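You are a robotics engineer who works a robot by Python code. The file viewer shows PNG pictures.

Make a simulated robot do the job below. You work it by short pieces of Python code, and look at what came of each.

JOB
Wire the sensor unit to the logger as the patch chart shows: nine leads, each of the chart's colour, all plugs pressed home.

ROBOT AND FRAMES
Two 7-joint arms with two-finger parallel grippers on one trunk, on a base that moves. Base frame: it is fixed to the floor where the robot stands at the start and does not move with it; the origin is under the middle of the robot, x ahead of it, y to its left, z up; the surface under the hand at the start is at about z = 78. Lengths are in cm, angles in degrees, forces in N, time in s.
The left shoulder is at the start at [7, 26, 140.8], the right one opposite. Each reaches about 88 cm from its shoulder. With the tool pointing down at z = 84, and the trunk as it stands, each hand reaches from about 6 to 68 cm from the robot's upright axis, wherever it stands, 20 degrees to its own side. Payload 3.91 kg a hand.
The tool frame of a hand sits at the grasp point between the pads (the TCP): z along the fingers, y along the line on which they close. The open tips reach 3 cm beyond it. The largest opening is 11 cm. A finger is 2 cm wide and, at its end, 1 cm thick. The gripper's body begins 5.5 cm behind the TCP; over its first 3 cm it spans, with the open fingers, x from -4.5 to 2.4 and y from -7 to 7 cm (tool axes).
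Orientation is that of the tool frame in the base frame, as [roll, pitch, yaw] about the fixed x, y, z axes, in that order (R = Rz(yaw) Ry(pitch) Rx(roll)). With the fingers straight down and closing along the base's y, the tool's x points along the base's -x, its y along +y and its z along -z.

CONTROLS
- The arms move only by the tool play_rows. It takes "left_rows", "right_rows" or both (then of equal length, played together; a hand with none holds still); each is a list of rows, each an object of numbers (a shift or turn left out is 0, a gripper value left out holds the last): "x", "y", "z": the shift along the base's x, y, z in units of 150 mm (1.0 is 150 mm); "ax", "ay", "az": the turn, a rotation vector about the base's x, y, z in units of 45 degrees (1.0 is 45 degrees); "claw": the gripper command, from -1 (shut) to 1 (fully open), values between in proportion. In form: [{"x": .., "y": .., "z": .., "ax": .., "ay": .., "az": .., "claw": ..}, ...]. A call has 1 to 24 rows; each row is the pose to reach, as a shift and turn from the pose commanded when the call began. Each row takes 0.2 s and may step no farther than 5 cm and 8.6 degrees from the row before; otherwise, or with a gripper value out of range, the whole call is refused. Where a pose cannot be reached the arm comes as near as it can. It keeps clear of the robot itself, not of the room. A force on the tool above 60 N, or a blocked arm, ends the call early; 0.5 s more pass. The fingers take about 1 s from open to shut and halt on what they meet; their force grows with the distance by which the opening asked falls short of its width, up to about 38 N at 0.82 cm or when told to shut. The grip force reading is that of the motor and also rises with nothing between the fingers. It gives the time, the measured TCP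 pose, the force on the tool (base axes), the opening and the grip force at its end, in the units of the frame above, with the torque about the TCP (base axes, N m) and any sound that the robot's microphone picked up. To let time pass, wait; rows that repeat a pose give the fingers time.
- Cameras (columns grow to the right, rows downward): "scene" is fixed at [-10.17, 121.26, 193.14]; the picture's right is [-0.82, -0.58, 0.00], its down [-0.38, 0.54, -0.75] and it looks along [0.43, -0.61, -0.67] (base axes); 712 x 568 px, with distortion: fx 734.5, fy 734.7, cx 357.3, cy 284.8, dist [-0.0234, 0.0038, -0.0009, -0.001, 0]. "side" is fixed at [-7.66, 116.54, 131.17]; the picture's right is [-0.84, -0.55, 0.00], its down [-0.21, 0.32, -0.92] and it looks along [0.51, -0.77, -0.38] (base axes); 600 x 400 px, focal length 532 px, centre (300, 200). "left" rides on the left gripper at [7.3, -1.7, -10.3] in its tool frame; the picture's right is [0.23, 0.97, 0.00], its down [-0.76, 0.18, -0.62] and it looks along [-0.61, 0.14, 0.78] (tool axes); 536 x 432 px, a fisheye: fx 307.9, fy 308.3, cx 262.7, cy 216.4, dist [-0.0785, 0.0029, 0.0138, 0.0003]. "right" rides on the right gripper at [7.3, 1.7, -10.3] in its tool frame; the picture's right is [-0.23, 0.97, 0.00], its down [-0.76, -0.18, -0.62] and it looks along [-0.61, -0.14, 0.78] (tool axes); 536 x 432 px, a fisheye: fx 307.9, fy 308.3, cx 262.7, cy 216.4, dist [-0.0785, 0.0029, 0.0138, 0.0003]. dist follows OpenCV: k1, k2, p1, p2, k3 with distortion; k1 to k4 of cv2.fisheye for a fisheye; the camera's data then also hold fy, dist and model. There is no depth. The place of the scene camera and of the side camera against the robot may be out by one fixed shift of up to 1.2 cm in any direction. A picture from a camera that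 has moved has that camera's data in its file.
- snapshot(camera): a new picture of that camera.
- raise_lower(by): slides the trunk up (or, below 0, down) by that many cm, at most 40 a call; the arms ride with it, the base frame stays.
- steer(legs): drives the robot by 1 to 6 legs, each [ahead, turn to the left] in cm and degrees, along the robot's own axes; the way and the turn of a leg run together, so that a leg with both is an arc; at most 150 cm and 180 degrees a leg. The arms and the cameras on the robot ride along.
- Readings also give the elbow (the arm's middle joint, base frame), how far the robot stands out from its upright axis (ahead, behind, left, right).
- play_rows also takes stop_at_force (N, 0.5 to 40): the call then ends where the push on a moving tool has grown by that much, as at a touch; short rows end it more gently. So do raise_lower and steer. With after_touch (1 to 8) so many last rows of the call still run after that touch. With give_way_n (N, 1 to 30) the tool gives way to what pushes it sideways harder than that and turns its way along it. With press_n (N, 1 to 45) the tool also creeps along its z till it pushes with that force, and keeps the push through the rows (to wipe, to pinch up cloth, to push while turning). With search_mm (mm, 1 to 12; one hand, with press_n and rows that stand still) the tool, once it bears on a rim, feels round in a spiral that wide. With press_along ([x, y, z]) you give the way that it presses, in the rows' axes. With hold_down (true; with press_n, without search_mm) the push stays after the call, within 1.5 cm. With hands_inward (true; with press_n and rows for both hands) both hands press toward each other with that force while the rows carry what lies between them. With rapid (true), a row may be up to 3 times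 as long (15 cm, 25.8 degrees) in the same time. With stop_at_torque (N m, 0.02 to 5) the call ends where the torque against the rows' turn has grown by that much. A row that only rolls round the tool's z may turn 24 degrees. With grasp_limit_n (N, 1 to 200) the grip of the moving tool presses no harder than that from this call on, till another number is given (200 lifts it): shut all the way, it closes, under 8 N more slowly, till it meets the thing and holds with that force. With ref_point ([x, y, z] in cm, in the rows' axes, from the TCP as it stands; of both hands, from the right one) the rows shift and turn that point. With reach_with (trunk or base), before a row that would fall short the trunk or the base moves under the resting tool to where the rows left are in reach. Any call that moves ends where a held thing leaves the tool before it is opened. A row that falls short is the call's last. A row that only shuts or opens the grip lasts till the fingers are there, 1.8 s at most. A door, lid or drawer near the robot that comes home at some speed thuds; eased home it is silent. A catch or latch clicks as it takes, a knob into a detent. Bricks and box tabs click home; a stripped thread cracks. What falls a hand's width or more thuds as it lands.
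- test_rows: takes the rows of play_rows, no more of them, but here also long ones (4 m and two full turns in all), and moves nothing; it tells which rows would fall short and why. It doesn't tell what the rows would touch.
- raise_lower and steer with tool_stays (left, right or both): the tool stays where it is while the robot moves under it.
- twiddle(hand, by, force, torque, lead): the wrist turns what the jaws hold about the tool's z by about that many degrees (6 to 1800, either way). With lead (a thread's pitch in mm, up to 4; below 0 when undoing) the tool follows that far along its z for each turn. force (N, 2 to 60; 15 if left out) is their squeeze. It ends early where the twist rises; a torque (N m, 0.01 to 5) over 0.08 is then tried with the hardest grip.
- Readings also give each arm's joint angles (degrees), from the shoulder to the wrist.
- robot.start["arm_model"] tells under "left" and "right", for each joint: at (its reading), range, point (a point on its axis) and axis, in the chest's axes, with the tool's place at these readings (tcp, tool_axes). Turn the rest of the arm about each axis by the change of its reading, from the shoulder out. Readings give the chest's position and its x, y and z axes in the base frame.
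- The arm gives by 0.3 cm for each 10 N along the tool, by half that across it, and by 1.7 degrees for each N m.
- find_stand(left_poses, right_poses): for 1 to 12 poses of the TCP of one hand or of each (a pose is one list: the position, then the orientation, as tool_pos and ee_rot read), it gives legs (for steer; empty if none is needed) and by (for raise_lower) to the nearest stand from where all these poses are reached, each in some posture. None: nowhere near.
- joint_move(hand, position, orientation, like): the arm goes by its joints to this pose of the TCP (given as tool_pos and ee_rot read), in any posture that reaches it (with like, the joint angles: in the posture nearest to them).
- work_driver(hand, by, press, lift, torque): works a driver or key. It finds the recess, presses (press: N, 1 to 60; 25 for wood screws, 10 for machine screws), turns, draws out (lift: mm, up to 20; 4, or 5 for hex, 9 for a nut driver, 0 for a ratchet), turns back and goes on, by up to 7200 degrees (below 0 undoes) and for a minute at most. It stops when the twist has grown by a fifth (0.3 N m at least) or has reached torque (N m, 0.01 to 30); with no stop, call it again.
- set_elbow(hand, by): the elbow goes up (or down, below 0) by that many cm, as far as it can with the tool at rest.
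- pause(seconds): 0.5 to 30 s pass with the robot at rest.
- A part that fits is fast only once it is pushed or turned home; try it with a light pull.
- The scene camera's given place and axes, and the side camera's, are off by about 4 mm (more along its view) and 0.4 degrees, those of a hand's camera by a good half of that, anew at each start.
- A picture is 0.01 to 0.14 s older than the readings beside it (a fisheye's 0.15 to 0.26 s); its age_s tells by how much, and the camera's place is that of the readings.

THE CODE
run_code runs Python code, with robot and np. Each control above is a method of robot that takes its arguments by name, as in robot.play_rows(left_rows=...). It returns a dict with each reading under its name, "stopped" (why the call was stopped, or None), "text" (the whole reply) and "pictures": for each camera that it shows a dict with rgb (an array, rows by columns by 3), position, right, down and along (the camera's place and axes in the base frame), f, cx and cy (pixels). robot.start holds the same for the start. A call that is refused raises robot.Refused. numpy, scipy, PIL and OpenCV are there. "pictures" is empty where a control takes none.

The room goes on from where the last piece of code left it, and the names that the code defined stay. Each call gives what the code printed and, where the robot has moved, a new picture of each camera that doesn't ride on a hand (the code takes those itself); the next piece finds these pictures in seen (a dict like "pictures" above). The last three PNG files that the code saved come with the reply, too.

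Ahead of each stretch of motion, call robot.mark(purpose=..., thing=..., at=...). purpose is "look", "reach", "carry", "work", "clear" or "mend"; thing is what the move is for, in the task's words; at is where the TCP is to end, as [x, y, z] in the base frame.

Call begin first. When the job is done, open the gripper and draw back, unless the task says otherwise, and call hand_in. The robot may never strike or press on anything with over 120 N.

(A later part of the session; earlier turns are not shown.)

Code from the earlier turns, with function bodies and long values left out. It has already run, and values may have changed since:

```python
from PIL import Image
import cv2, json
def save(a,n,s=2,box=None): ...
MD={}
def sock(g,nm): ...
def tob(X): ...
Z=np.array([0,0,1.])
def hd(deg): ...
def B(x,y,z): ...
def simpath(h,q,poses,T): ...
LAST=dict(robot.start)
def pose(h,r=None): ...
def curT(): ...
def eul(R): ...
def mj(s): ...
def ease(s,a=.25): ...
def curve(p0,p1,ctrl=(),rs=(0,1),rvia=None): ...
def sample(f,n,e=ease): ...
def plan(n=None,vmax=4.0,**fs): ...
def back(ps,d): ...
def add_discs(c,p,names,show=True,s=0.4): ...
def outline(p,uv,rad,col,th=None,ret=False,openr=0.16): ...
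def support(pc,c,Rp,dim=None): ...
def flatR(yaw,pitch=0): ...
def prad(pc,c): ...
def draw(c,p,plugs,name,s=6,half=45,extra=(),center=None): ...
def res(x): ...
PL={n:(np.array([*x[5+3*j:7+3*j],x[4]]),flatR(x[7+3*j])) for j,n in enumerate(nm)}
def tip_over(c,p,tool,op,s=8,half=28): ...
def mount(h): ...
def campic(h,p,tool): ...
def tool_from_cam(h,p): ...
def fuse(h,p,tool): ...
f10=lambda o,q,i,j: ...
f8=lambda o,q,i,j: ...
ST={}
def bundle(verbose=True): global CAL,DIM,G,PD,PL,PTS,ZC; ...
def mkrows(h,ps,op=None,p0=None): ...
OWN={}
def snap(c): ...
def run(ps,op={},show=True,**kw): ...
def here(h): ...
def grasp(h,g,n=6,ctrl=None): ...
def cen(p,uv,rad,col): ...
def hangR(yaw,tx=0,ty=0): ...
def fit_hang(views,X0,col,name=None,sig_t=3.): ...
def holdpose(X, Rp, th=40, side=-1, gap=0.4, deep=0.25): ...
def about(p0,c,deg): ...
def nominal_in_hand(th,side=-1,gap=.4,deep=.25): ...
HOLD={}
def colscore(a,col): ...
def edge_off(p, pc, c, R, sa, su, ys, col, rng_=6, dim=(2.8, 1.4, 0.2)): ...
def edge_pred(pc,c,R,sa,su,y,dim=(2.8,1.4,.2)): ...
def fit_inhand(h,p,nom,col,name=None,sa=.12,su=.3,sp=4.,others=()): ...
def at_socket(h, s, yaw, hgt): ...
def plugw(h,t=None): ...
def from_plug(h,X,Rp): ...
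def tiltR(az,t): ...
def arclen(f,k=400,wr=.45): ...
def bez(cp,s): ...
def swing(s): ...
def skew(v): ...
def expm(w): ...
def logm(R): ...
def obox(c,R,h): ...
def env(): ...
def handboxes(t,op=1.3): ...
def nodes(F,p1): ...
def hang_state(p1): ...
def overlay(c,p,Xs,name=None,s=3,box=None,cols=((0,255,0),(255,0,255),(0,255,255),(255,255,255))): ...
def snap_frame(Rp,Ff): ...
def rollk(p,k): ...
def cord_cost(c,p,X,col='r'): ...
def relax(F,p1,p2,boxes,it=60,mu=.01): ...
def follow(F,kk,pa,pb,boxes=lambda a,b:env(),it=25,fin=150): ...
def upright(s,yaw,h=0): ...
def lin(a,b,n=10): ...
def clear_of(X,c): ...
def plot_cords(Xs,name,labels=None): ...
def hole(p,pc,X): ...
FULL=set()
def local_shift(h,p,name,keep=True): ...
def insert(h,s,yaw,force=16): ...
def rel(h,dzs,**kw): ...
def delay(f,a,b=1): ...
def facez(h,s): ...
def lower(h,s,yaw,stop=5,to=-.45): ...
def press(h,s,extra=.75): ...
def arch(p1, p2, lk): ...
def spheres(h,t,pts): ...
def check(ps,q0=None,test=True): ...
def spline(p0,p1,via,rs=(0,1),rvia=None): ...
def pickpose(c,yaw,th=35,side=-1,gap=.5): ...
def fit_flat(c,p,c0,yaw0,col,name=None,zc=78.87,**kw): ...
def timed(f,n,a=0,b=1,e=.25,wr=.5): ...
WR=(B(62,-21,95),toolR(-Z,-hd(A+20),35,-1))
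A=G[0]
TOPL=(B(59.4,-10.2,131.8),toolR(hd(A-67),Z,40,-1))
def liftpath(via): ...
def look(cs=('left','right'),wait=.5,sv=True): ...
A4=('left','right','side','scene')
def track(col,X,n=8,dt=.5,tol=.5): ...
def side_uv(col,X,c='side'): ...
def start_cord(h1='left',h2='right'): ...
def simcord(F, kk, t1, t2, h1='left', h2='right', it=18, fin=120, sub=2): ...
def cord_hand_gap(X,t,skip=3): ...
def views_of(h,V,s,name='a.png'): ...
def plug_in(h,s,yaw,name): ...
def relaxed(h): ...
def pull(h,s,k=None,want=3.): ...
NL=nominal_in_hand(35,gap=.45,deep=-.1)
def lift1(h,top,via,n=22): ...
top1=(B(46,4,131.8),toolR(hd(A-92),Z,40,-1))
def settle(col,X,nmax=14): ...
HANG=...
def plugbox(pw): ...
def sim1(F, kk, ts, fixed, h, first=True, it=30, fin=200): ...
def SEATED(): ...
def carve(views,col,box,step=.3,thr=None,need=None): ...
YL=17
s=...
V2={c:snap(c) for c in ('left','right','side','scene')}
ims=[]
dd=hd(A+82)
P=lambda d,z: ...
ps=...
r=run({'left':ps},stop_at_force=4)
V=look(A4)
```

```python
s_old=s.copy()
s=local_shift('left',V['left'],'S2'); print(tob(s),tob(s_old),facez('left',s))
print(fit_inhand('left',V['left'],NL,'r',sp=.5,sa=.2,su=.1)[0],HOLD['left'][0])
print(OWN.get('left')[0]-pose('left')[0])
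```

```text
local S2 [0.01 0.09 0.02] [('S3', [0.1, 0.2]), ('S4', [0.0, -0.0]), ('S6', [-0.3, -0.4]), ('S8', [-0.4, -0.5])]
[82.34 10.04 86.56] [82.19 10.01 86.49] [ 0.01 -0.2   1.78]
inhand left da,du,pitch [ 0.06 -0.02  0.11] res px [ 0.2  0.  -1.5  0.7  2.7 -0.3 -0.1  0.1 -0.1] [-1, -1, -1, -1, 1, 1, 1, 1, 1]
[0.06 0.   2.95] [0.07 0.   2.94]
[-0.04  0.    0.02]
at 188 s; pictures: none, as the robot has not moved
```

```python
s=.7*s_old+.3*s
robot.mark(purpose='work',thing='red lead plug in sensor socket FY',at=at_socket('left',s,YL,0)[0].tolist())
def lower(h,s,yaw,stop=5,to=-.45):
    t=at_socket(h,s,yaw,1.9); z0=facez(h,s)[2]
    if z0>2.3: ps=sample(curve(here(h),t),2,lambda s:s)+[at_socket(h,s,yaw,z) for z in np.linspace(1.9,to,6)[1:]]
    else: ps=[at_socket(h,s,yaw,z) for z in np.linspace(z0-.1,to,6)]
    r=run({h:ps},show=False,stop_at_force=stop); print('lower: face',facez(h,s),'F',r[h+'_contact_force'],'heard',r.get('heard'),'|',r['stopped']); return r
ok=plug_in('left',s,YL,'S2')
V=look(A4,wait=0); views_of('left',V,s)
```

```text
lower: face [ 0.14 -0.01  0.69] F [3.1, -0.8, -2.4] heard None | stopped in row 6 (left hand): the force on the tool changed by as much as was asked; the commanded pose now lies on the row's line, as far along as the tool got
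press: face [ 0.1  -0.07 -0.1 ] F [1.9, 0.1, 13.5] heard snap | None
pull: face [ 0.   -0.16 -0.12] F [3.46, -0.52, -5.55] [3.0, -0.2, -8.5] heard None
held
at 192 s; pictures: scene, side, l.png, r.png, a.png
```

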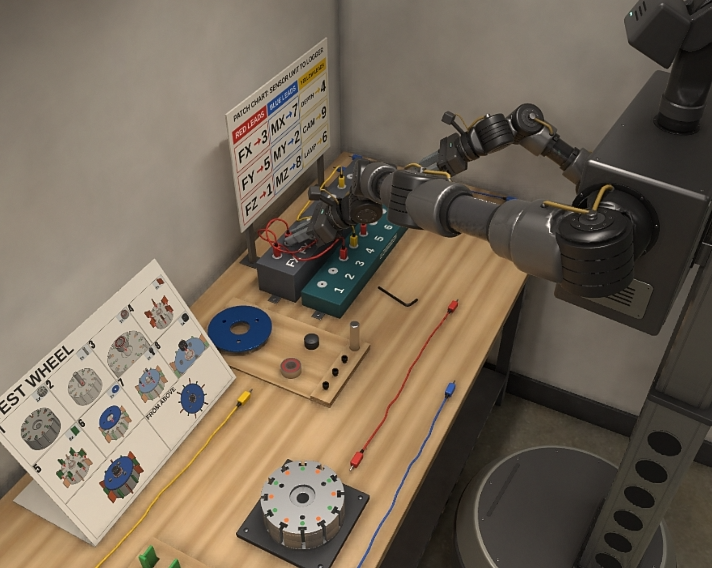

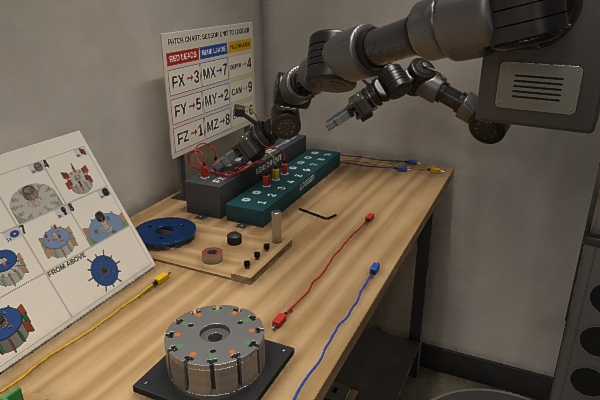

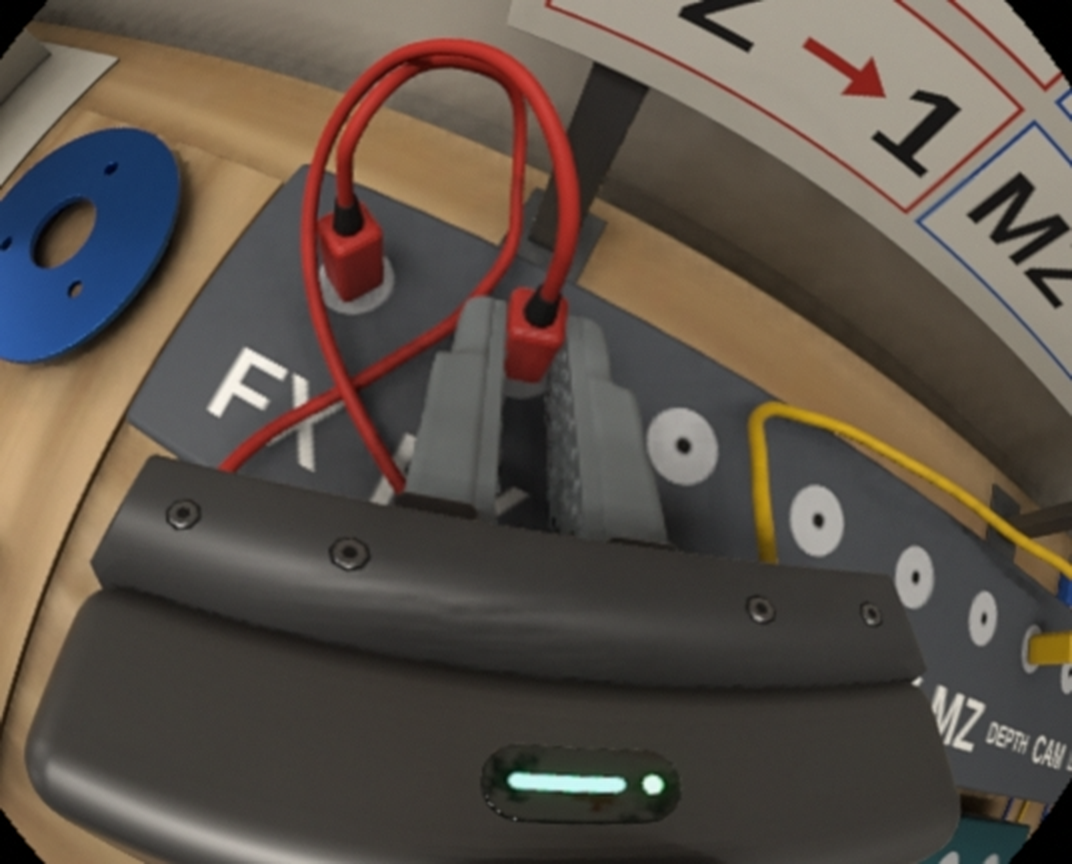

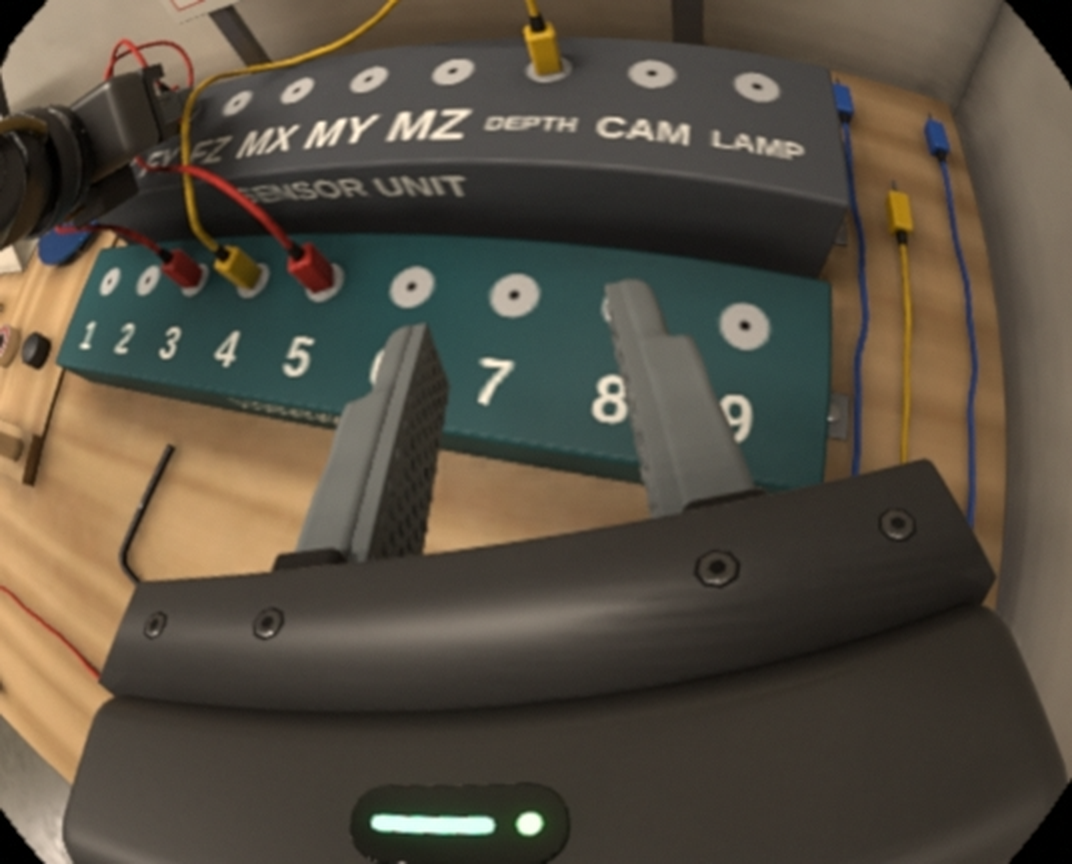

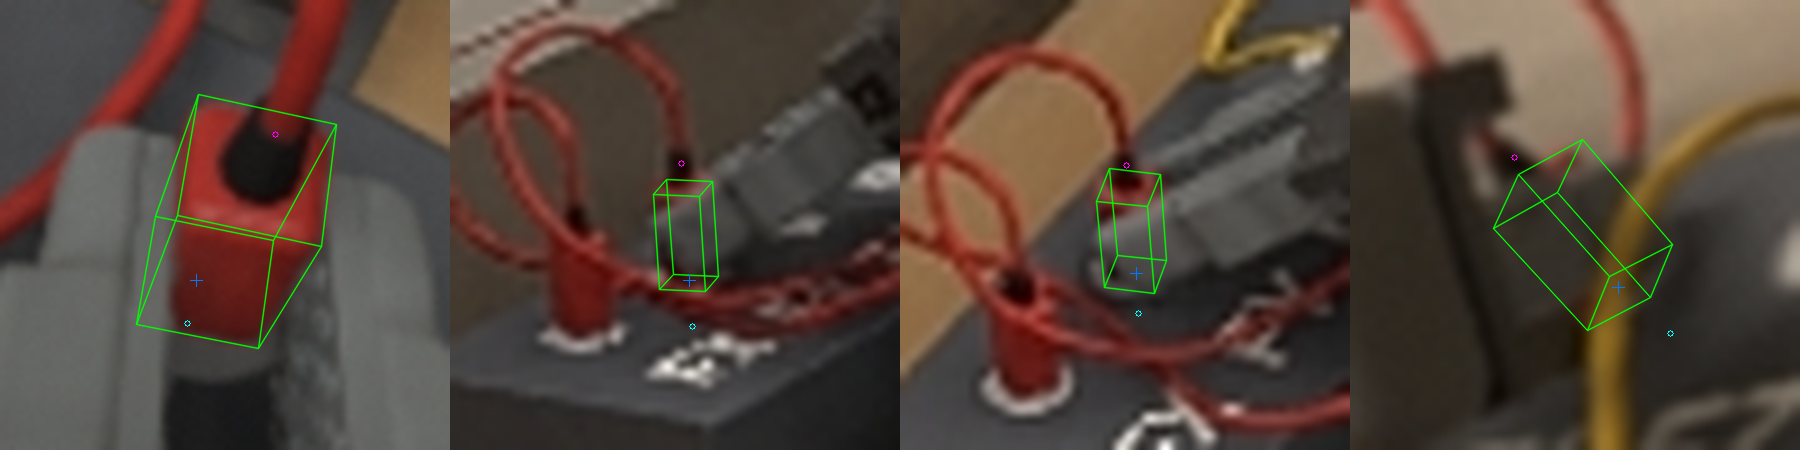

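```python
print(FULL, tob(PL['r2a']) if not isinstance(PL['r2a'],tuple) else PL['r2a'], ST['pr2a'], A)
print('TOPL',tob(TOPL[0]),eul(TOPL[1]),'HANG',tob(HANG),'WR',tob(WR[0]))
```

```text
{'L5', 'S1', 'L4', 'S7', 'L3', 'S2'} (array([41.75, 10.83, 78.85]), array([[ 0.14,  0.99,  0.  ],
       [-0.99,  0.14, -0.  ],
       [-0.  ,  0.  ,  1.  ]])) [ 41.75  10.83 -82.24] 8.33698343421847
TOPL [ 59.4 -10.2 131.8] [180.0, 40.00000000000001, 121.33698343421847] HANG [57.5 -5.6 86.8] WR [ 61.99 -21.02  95.  ]
at 192 s; pictures: none, as the robot has not moved
```

```python
cc=PL['r2a'][0].copy(); yw=ST['pr2a'][2]
g=pickpose(cc,yw,gap=.45); pre=back(g,6)
p0=relaxed('left')
a1=back(p0,7)
def release_path(h,p0,target,via,n,out=7,rs=(.12,1)):
    a1=back(p0,out)
    f=spline(p0,target,[back(p0,out*.5)[0],a1[0]]+list(via),rs=rs)
    return [p0,p0]+timed(f,n,e=.22)
ps={'left':release_path('left',p0,pre,[B(62,8,100),B(48,9,94)],22,rs=(.2,1))}
print(np.array([tob(p[0]) for p in ps['left']]).round(1)[::2]); print(tob(pre[0]),tob(g[0]))
print(check(ps))
```

```text
[[ 79.9   9.2  89.4]
 [ 79.8   9.1  89.5]
 [ 77.2   8.3  91.4]
 [ 71.3   7.1  95.8]
 [ 66.4   7.4  98.7]
 [ 62.    8.  100. ]
 [ 57.8   8.4  99.7]
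 [ 53.8   8.6  98.3]
 [ 50.    8.9  95.9]
 [ 46.7   9.1  92.5]
 [ 44.1   9.5  88.4]
 [ 43.    9.7  86.2]]
[42.93  9.7  86.13] [42.9   6.25 81.21]
sim left 24 q [ 59.  30. -93. 115. -45. -26.  71.] err 0.0 marg 0 elb [ 45.  49. 110.] wall 42 chart 9 low 88
arm gap 14.6 at row 5
test: every row is in reach steps True
True
at 192 s; pictures: scene, side
```

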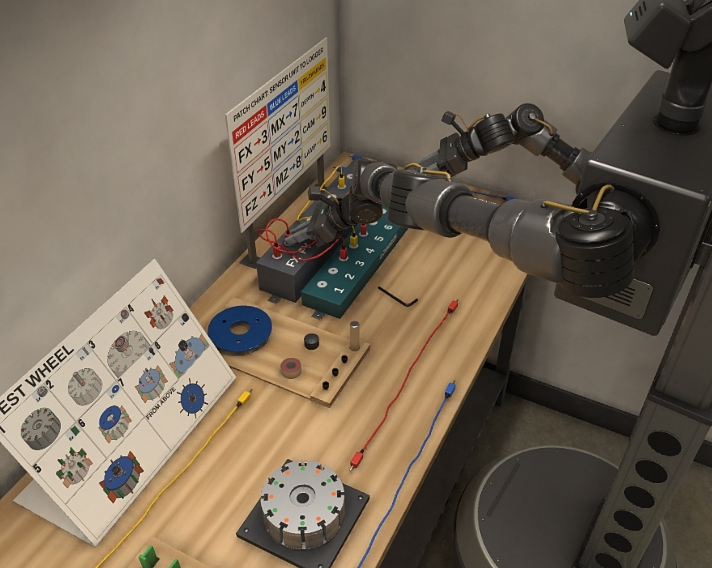

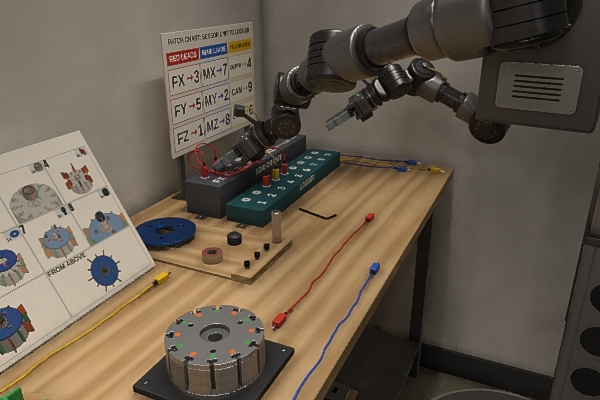

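```python
def let_go(h,out=9,n=7,op=2.7,lift=0.,other=None):
    p0=relaxed(h); t=back(p0,out); t=(t[0]+Z*lift,t[1])
    ps=[p0,p0,p0]+sample(curve(p0,t,[back(p0,out*.6)[0]]),n,lambda s:ease(s,.3))
    return ps,[None]+[op]*(len(ps)-1),t
psl,opl,t=let_go('left',10,6,lift=1.5)
robot.mark(purpose='clear',thing='red lead plug in sensor socket FY',at=t[0].tolist())
r=run({'left':psl},{'left':opl})
ps={'left':timed(spline(here('left'),pre,[B(60,8,100),B(48,9,94)]),17,e=.25)}
ok=check(ps)
if ok:
    robot.mark(purpose='reach',thing='red lead (FZ to 1), first plug',at=g[0].tolist())
    r=run(ps,{'left':3.2})
    V=look(A4); cc,yw=fit_flat('left',V['left'],cc,yw,'r','a.png',zc=78.8,openr=.06)
```

```text
t 194.6 stopped None chest [  4.23  10.78 128.11]
  left posB [72.08  6.86 96.69] rot [-179.6, -55.2, 25.1] F [-0.5, -0.5, -0.7] open 2.71 gf 0.0 q [  81.  -10. -105.   59.  -78.  -56.    5.] elbB [ 49.  23. 122.]
  extra {"left joints allow a turn about the tool's z of": [160.0, -350.0]}
sim left 17 q [ 59.  30. -93. 115. -45. -26.  70.] err 0.0 marg 0 elb [ 45.  49. 110.] wall 42 chart 17 low 88
arm gap 14.3 at row 0
test: every row is in reach steps False
at 195 s; pictures: scene, side
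```

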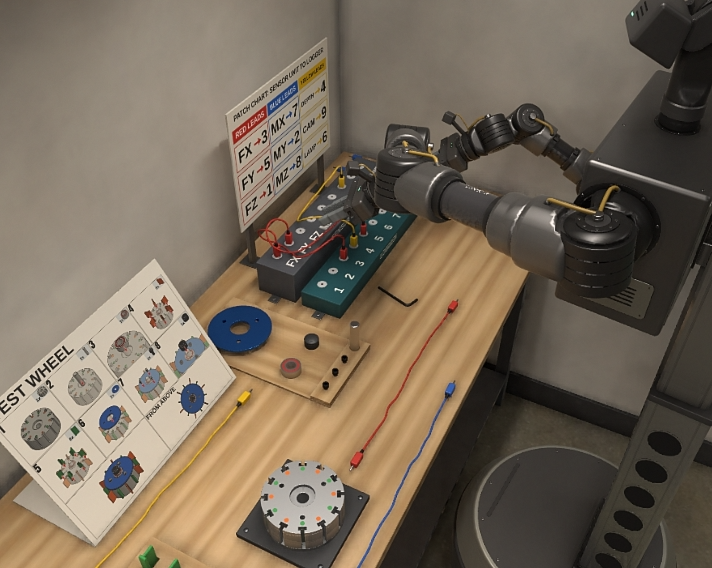

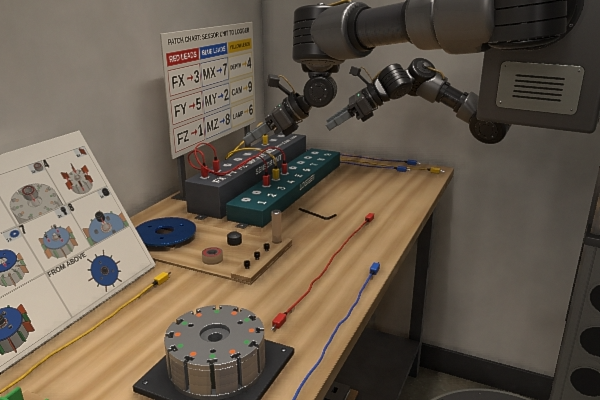

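```python
ps={'left':timed(spline(here('left'),pre,[B(60,8,100),B(48,9,94)]),20,e=.22)}
o=simpath('left',np.array(LAST['left_joint angles'],float),ps['left'],curT()); print(np.array([x[0] for x in o]).round(0)[::3]); print(MD['left']['rng'].T)
ok=check(ps)
if ok:
    robot.mark(purpose='reach',thing='red lead (FZ to 1), first plug',at=g[0].tolist())
    r=run(ps,{'left':3.2})
    V=look(A4); cc,yw=fit_flat('left',V['left'],cc,yw,'r','a.png',zc=78.8,openr=.06)
```

```text
[[  81.  -10. -105.   59.  -79.  -56.    5.]
 [  90.  -11. -113.   70.  -83.  -36.   29.]
 [  96.   -5. -109.   88.  -84.  -22.   52.]
 [  93.    3. -101.  102.  -82.  -18.   70.]
 [  84.   12.  -97.  113.  -74.  -21.   81.]
 [  70.   23.  -95.  116.  -58.  -26.   78.]
 [  60.   29.  -93.  115.  -45.  -26.   70.]]
[[ -66.  -23. -147.    2.  -84. -115. -172.]
 [ 170.  147.  147.  144.   84.  115.  172.]]
sim left 20 q [ 59.  29. -93. 115. -45. -26.  70.] err 0.0 marg 0 elb [ 45.  49. 110.] wall 42 chart 17 low 88
arm gap 14.3 at row 0
test: every row is in reach steps True
t 198.9 stopped None chest [  4.11  10.88 127.99]
  left posB [43.04  9.94 85.88] rot [180.0, 35.2, 97.7] F [0.7, 0.7, 0.0] open 3.2 gf 0.1 q [  67.   29. -105.  115.  -35.  -24.   73.] elbB [ 47.  48. 114.]
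  extra {"left joints allow a turn about the tool's z of": [250.0, -100.0]}
flat [43.07  4.89 78.8 ] yawB -93.4 res 0.26
at 199 s; pictures: scene, side, l.png, r.png, a.png
```

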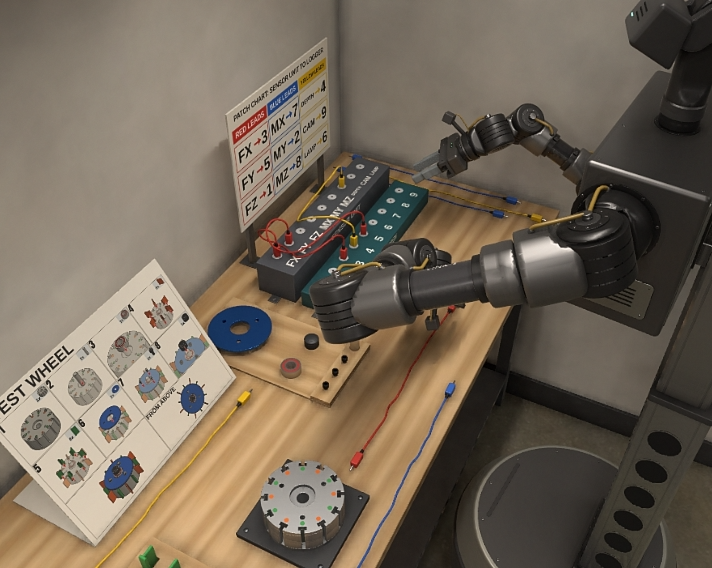

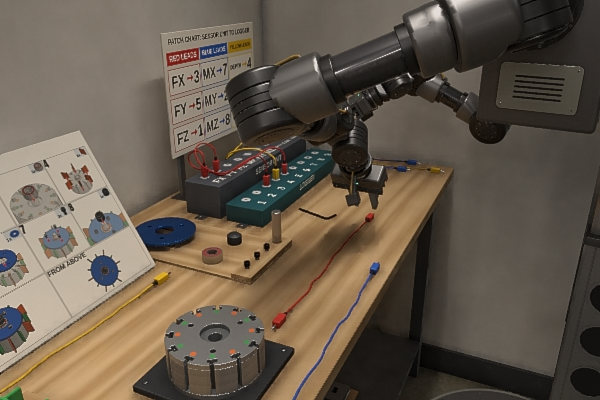

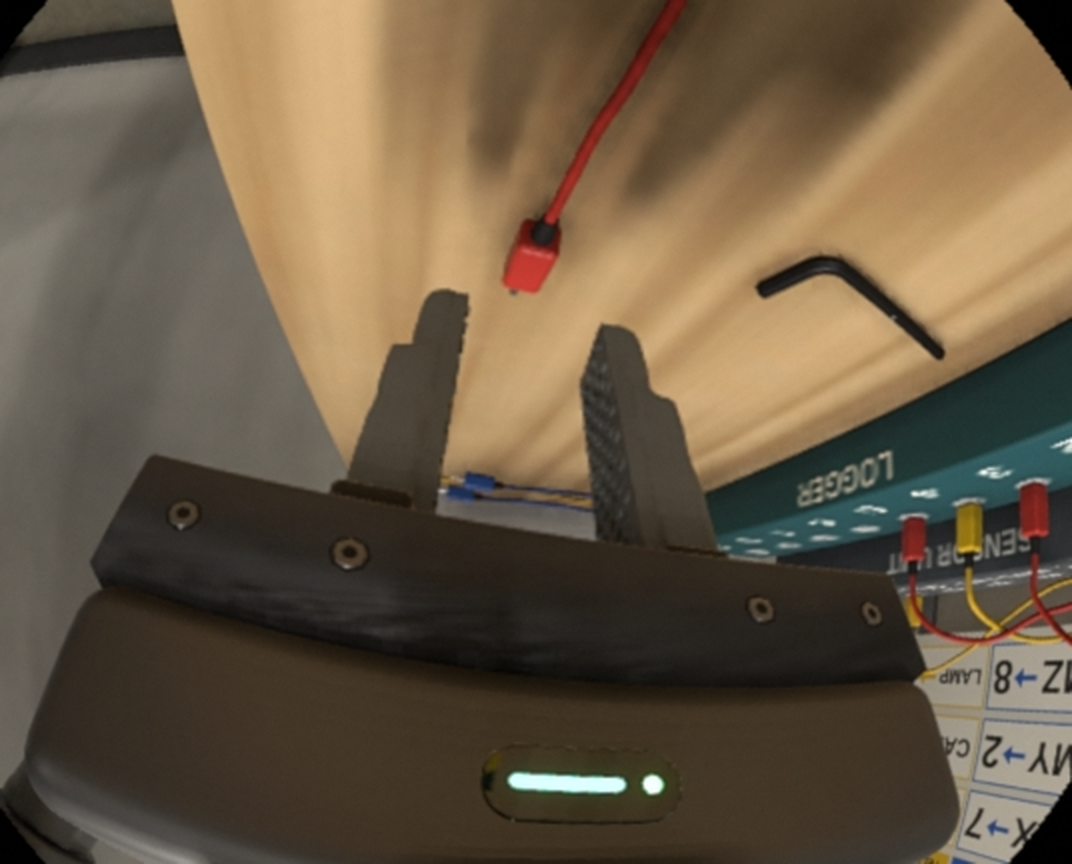

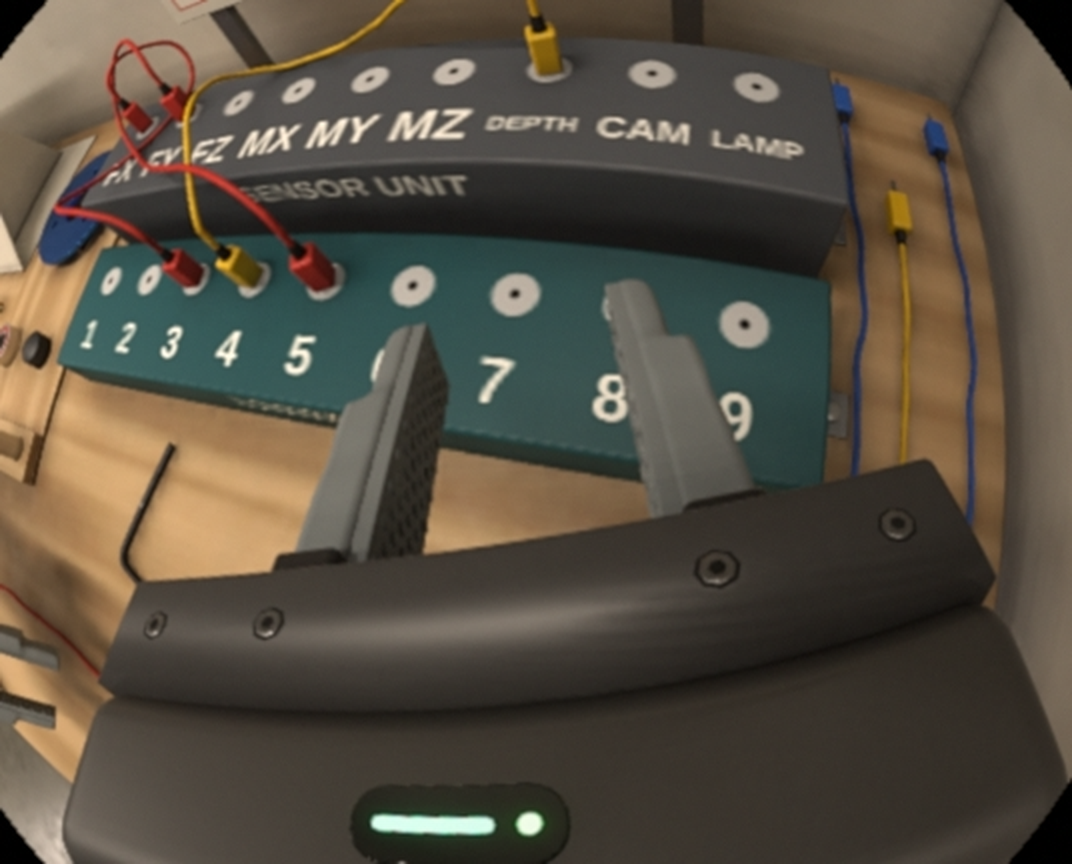

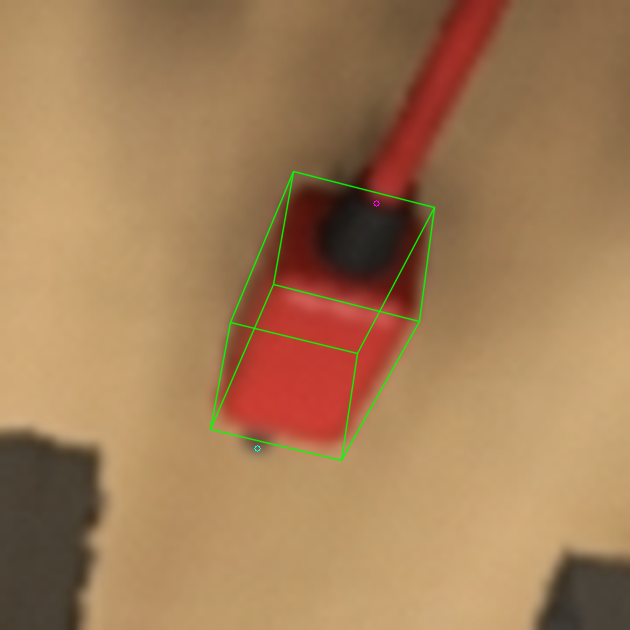

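```python
def cordmap(V,cams=('side','scene','right'),cols='ry',name='c.png',box=(62,92,-34,24,82.5,102),step=.35,need=None):
    S=16; im=np.full((34*S,62*S,3),255,np.uint8); out={}
    top=lambda b:(int((26-b[1])*S),int((94-b[0])*S))
    for i in range(1,10):
        for r in 'LS':
            b=tob(sock(G,r+str(i))); cv2.circle(im,top(b),int(1.05*S),(0,0,0) if r+str(i) not in FULL else (170,170,170),2); cv2.putText(im,r+str(i),(top(b)[0]-9,top(b)[1]+32),0,.45,(0,0,0))
    im2=np.full((22*S,62*S,3),255,np.uint8); fr=lambda b:(int((26-b[1])*S),int((103-b[2])*S))
    for col in cols:
        P=carve([(c,V[c]) for c in cams],col,box,step,need=need); out[col]=P
        base={'r':(230,0,0),'y':(220,170,0),'b':(0,60,230)}[col]
        for b in P[np.argsort(-P[:,2])]:
            k=np.clip((b[2]-84)/14,0,1); c_=tuple(int(v*(1-.7*k)+255*.7*k) for v in base); cv2.circle(im,top(b),2,c_,-1); cv2.circle(im2,fr(b),2,base,-1)
    for z in(82.5,86.5,90,95,100): cv2.line(im2,fr((0,26,z)),fr((0,-36,z)),(200,200,200),1); cv2.putText(im2,str(z),fr((0,26,z)),0,.45,(0,0,0))
    Image.fromarray(np.vstack([im,im2])).save(name); return out
CM=cordmap(V)
save(V['scene']['rgb'],'sc.png',6,(240,150,440,320)); save(V['side']['rgb'],'sd.png',6,(170,110,360,240))
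```

```text
at 199 s; pictures: c.png, sc.png, sd.png
```

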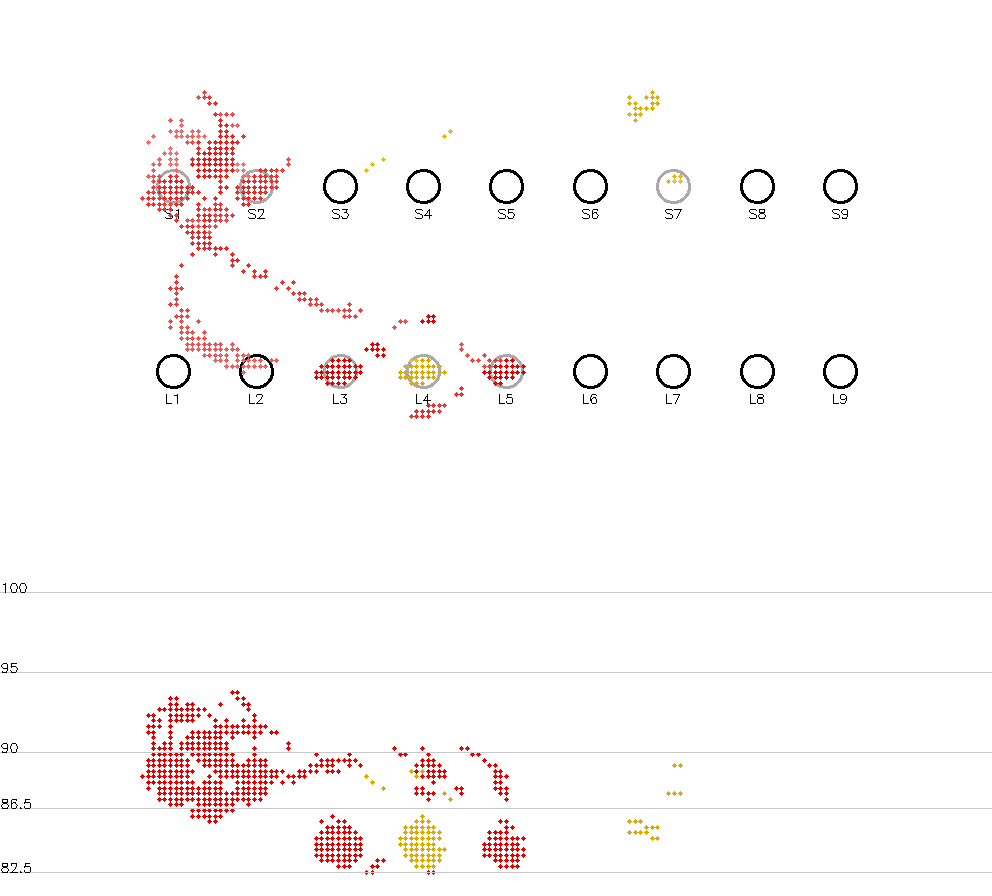

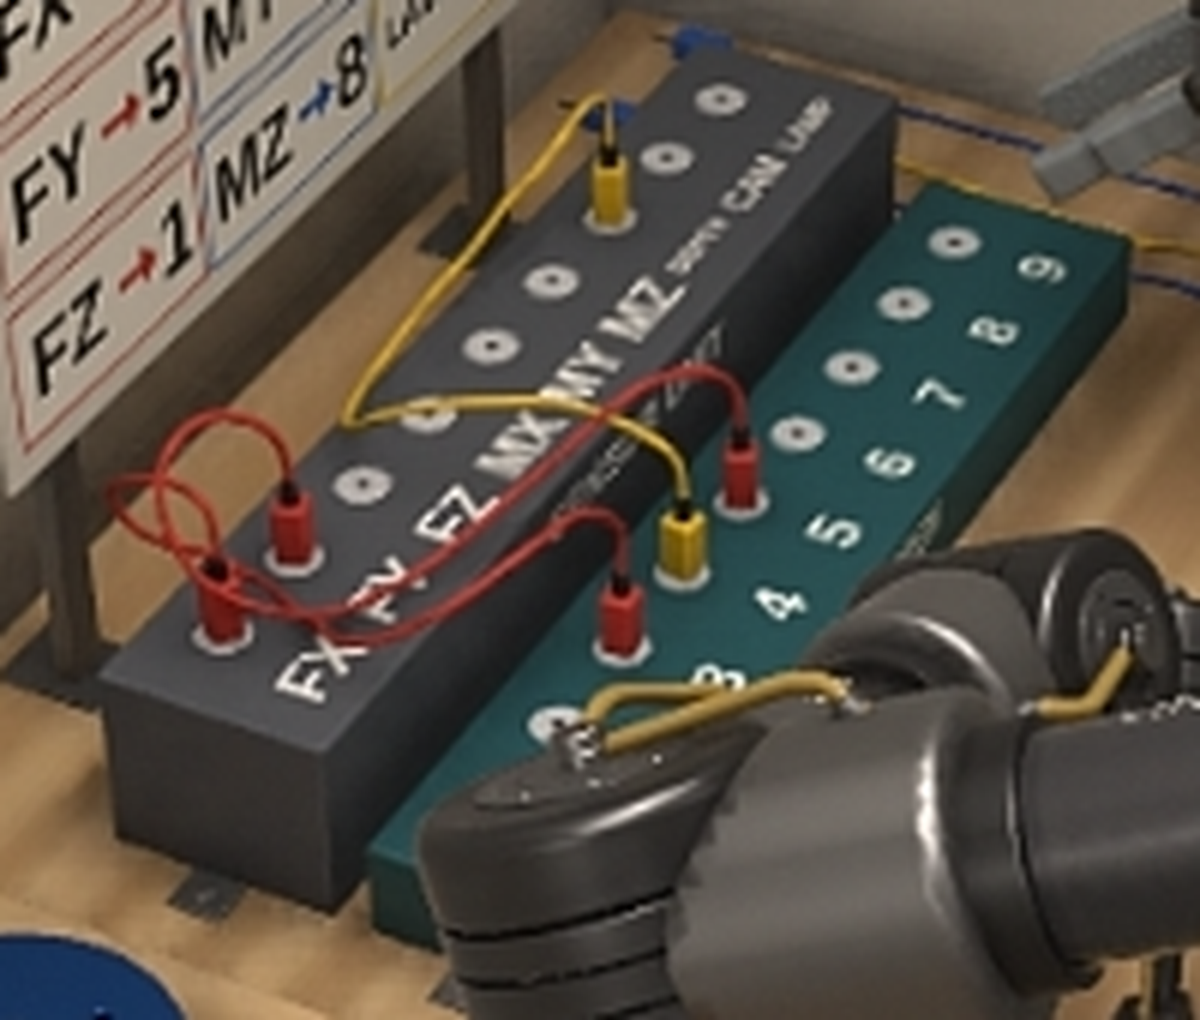

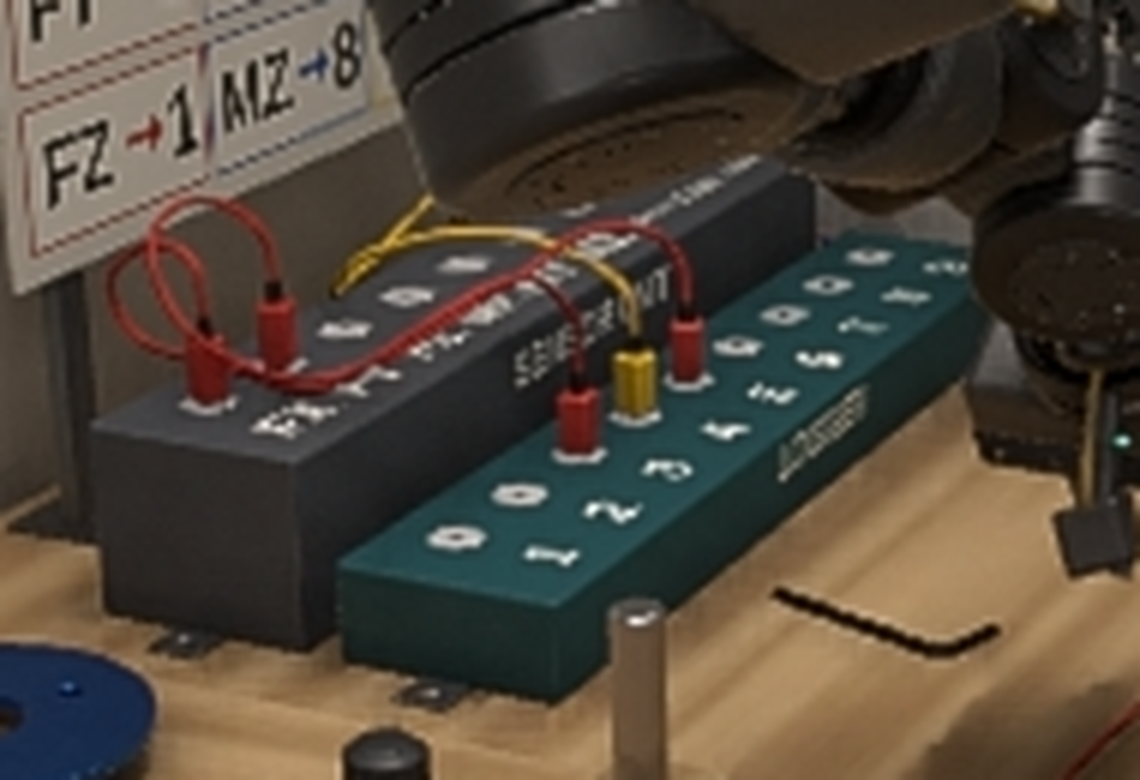

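```python
g=pickpose(cc,yw,gap=.45)
robot.mark(purpose='reach',thing='red lead (FZ to 1), first plug',at=g[0].tolist())
r=grasp('left',g)
NL=nominal_in_hand(35,gap=.45,deep=-.1); HOLD['left']=NL
print(via if 'via' in globals() else None, tob(np.array(via)) if 'via' in globals() else None, tob(top1[0]))
```

```text
t 201.6 stopped None chest [  4.12  10.85 127.99]
  left posB [43.12  6.28 81.4 ] rot [-179.8, 35.2, 95.0] F [-0.2, -0.4, -0.3] open 1.28 gf 37.4 q [  62.   22. -106.  104.  -32.  -21.   66.] elbB [ 47.  44. 110.]
  extra {'left_mean force': [0.0, 0.07, 0.17], 'right_mean force': [-0.05, 0.04, -0.06], "left joints allow a turn about the tool's z of": [250.0, -120.0]}
None None [ 46.    4.  131.8]
at 202 s; pictures: scene, side
```

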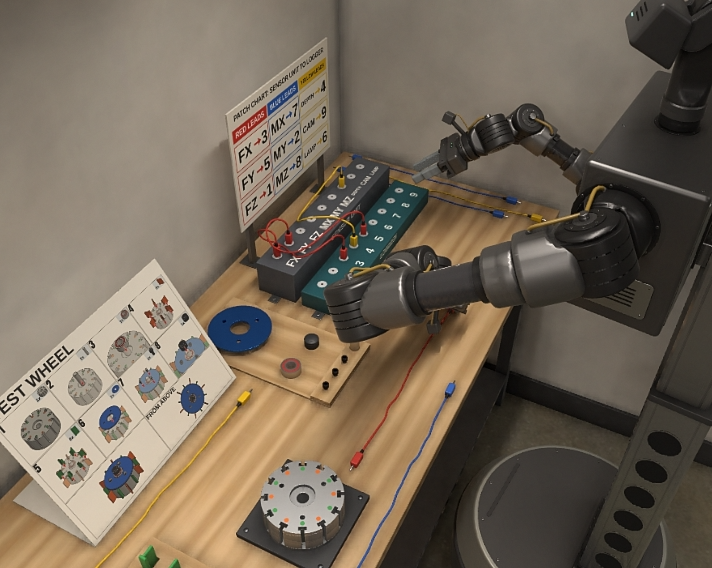

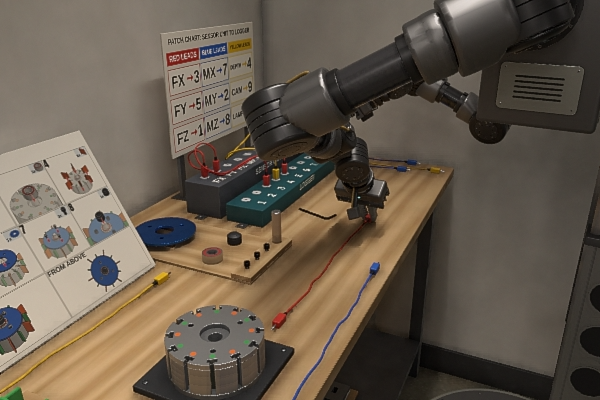

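```python
def stage2(n=22):
    gR=holdpose(HANG,hangR(A+26),gap=.5); preR=back(gR,5)
    f=curve(here('left'),TOPL); psl=[f(mj(min(1,k/17))) for k in range(1,n+1)]
    return {'left':psl,'right':timed(spline(here('right'),preR,[B(54,-15,94)]),n,.45)}
ps=lift1('left',top1,[B(43.6,6,100),B(44.8,5,118)])
ok=check(ps)
if ok:
    robot.mark(purpose='carry',thing='red lead (FZ to 1)',at=TOPL[0].tolist())
    r=run(ps)
    ps=stage2()
    if check(ps):
        r=run(ps,{'right':4.2})
        settle('r',HANG)
        V=look(A4,wait=0)
        Xh,yh,tl=fit_hang([('right',V['right']),('side',V['side']),('scene',V['scene'])],HANG,'r','a.png')
```

```text
sim left 22 q [118.  23. -78. 114. -58.  22. 116.] err 0.0 marg 16 elb [ 46.  45. 146.] wall 47 chart 35 low 83
arm gap 21.1 at row 9
test: every row is in reach steps True
t 206.3 stopped None chest [  4.14  10.83 127.96]
  left posB [ 45.85   4.26 131.57] rot [179.7, 39.8, 96.2] F [-1.0, 0.7, -0.5] open 1.28 gf 38.1 q [119.  24. -79. 115. -56.  22. 116.] elbB [ 46.  45. 146.]
  extra {"left joints allow a turn about the tool's z of": [290.0, -60.0]}
sim left 22 q [120.  -2. -90.  73. -58.  15. 118.] err 0.0 marg 21 elb [ 46.  28. 147.] wall 33 chart 27 low 131
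sim right 22 q [  11.   16.  -12.  121.  -65.  -58. -119.] err 0.0 marg 16 elb [ 17. -27.  93.] wall 7 chart 27 low 87
arm gap 22.2 at row 14
test: every row is in reach steps True
t 211.8 stopped None chest [  4.11  10.84 128.04]
  left posB [ 59.27 -10.23 131.95] rot [-179.9, 40.1, 121.4] F [0.6, -0.5, -0.2] open 1.28 gf 38.0 q [120.  -2. -90.  73. -58.  14. 118.] elbB [ 46.  28. 147.]
  right posB [52.24 -8.18 92.03] rot [180.0, -50.1, 34.4] F [-1.1, -0.9, 0.1] open 4.18 gf 0.2 q [  11.   17.  -13.  121.  -64.  -58. -119.] elbB [ 17. -27.  93.]
  extra {"left joints allow a turn about the tool's z of": [330.0, -70.0], "right joints allow a turn about the tool's z of": [290.0, -60.0]}
212.5 [3.3 1.2] 213.9 [2.2 0.4] 215.2 [1.7 0.2] 215.7 [1.5 0. ] 
hang [56.95 -5.08 87.07] yawB 24.7 tilt [1.85 1.32] off [-0.   -0.    0.05  0.13 -0.02 -0.06] cost 9.1
at 216 s; pictures: scene, side, l.png, r.png, a.png
```

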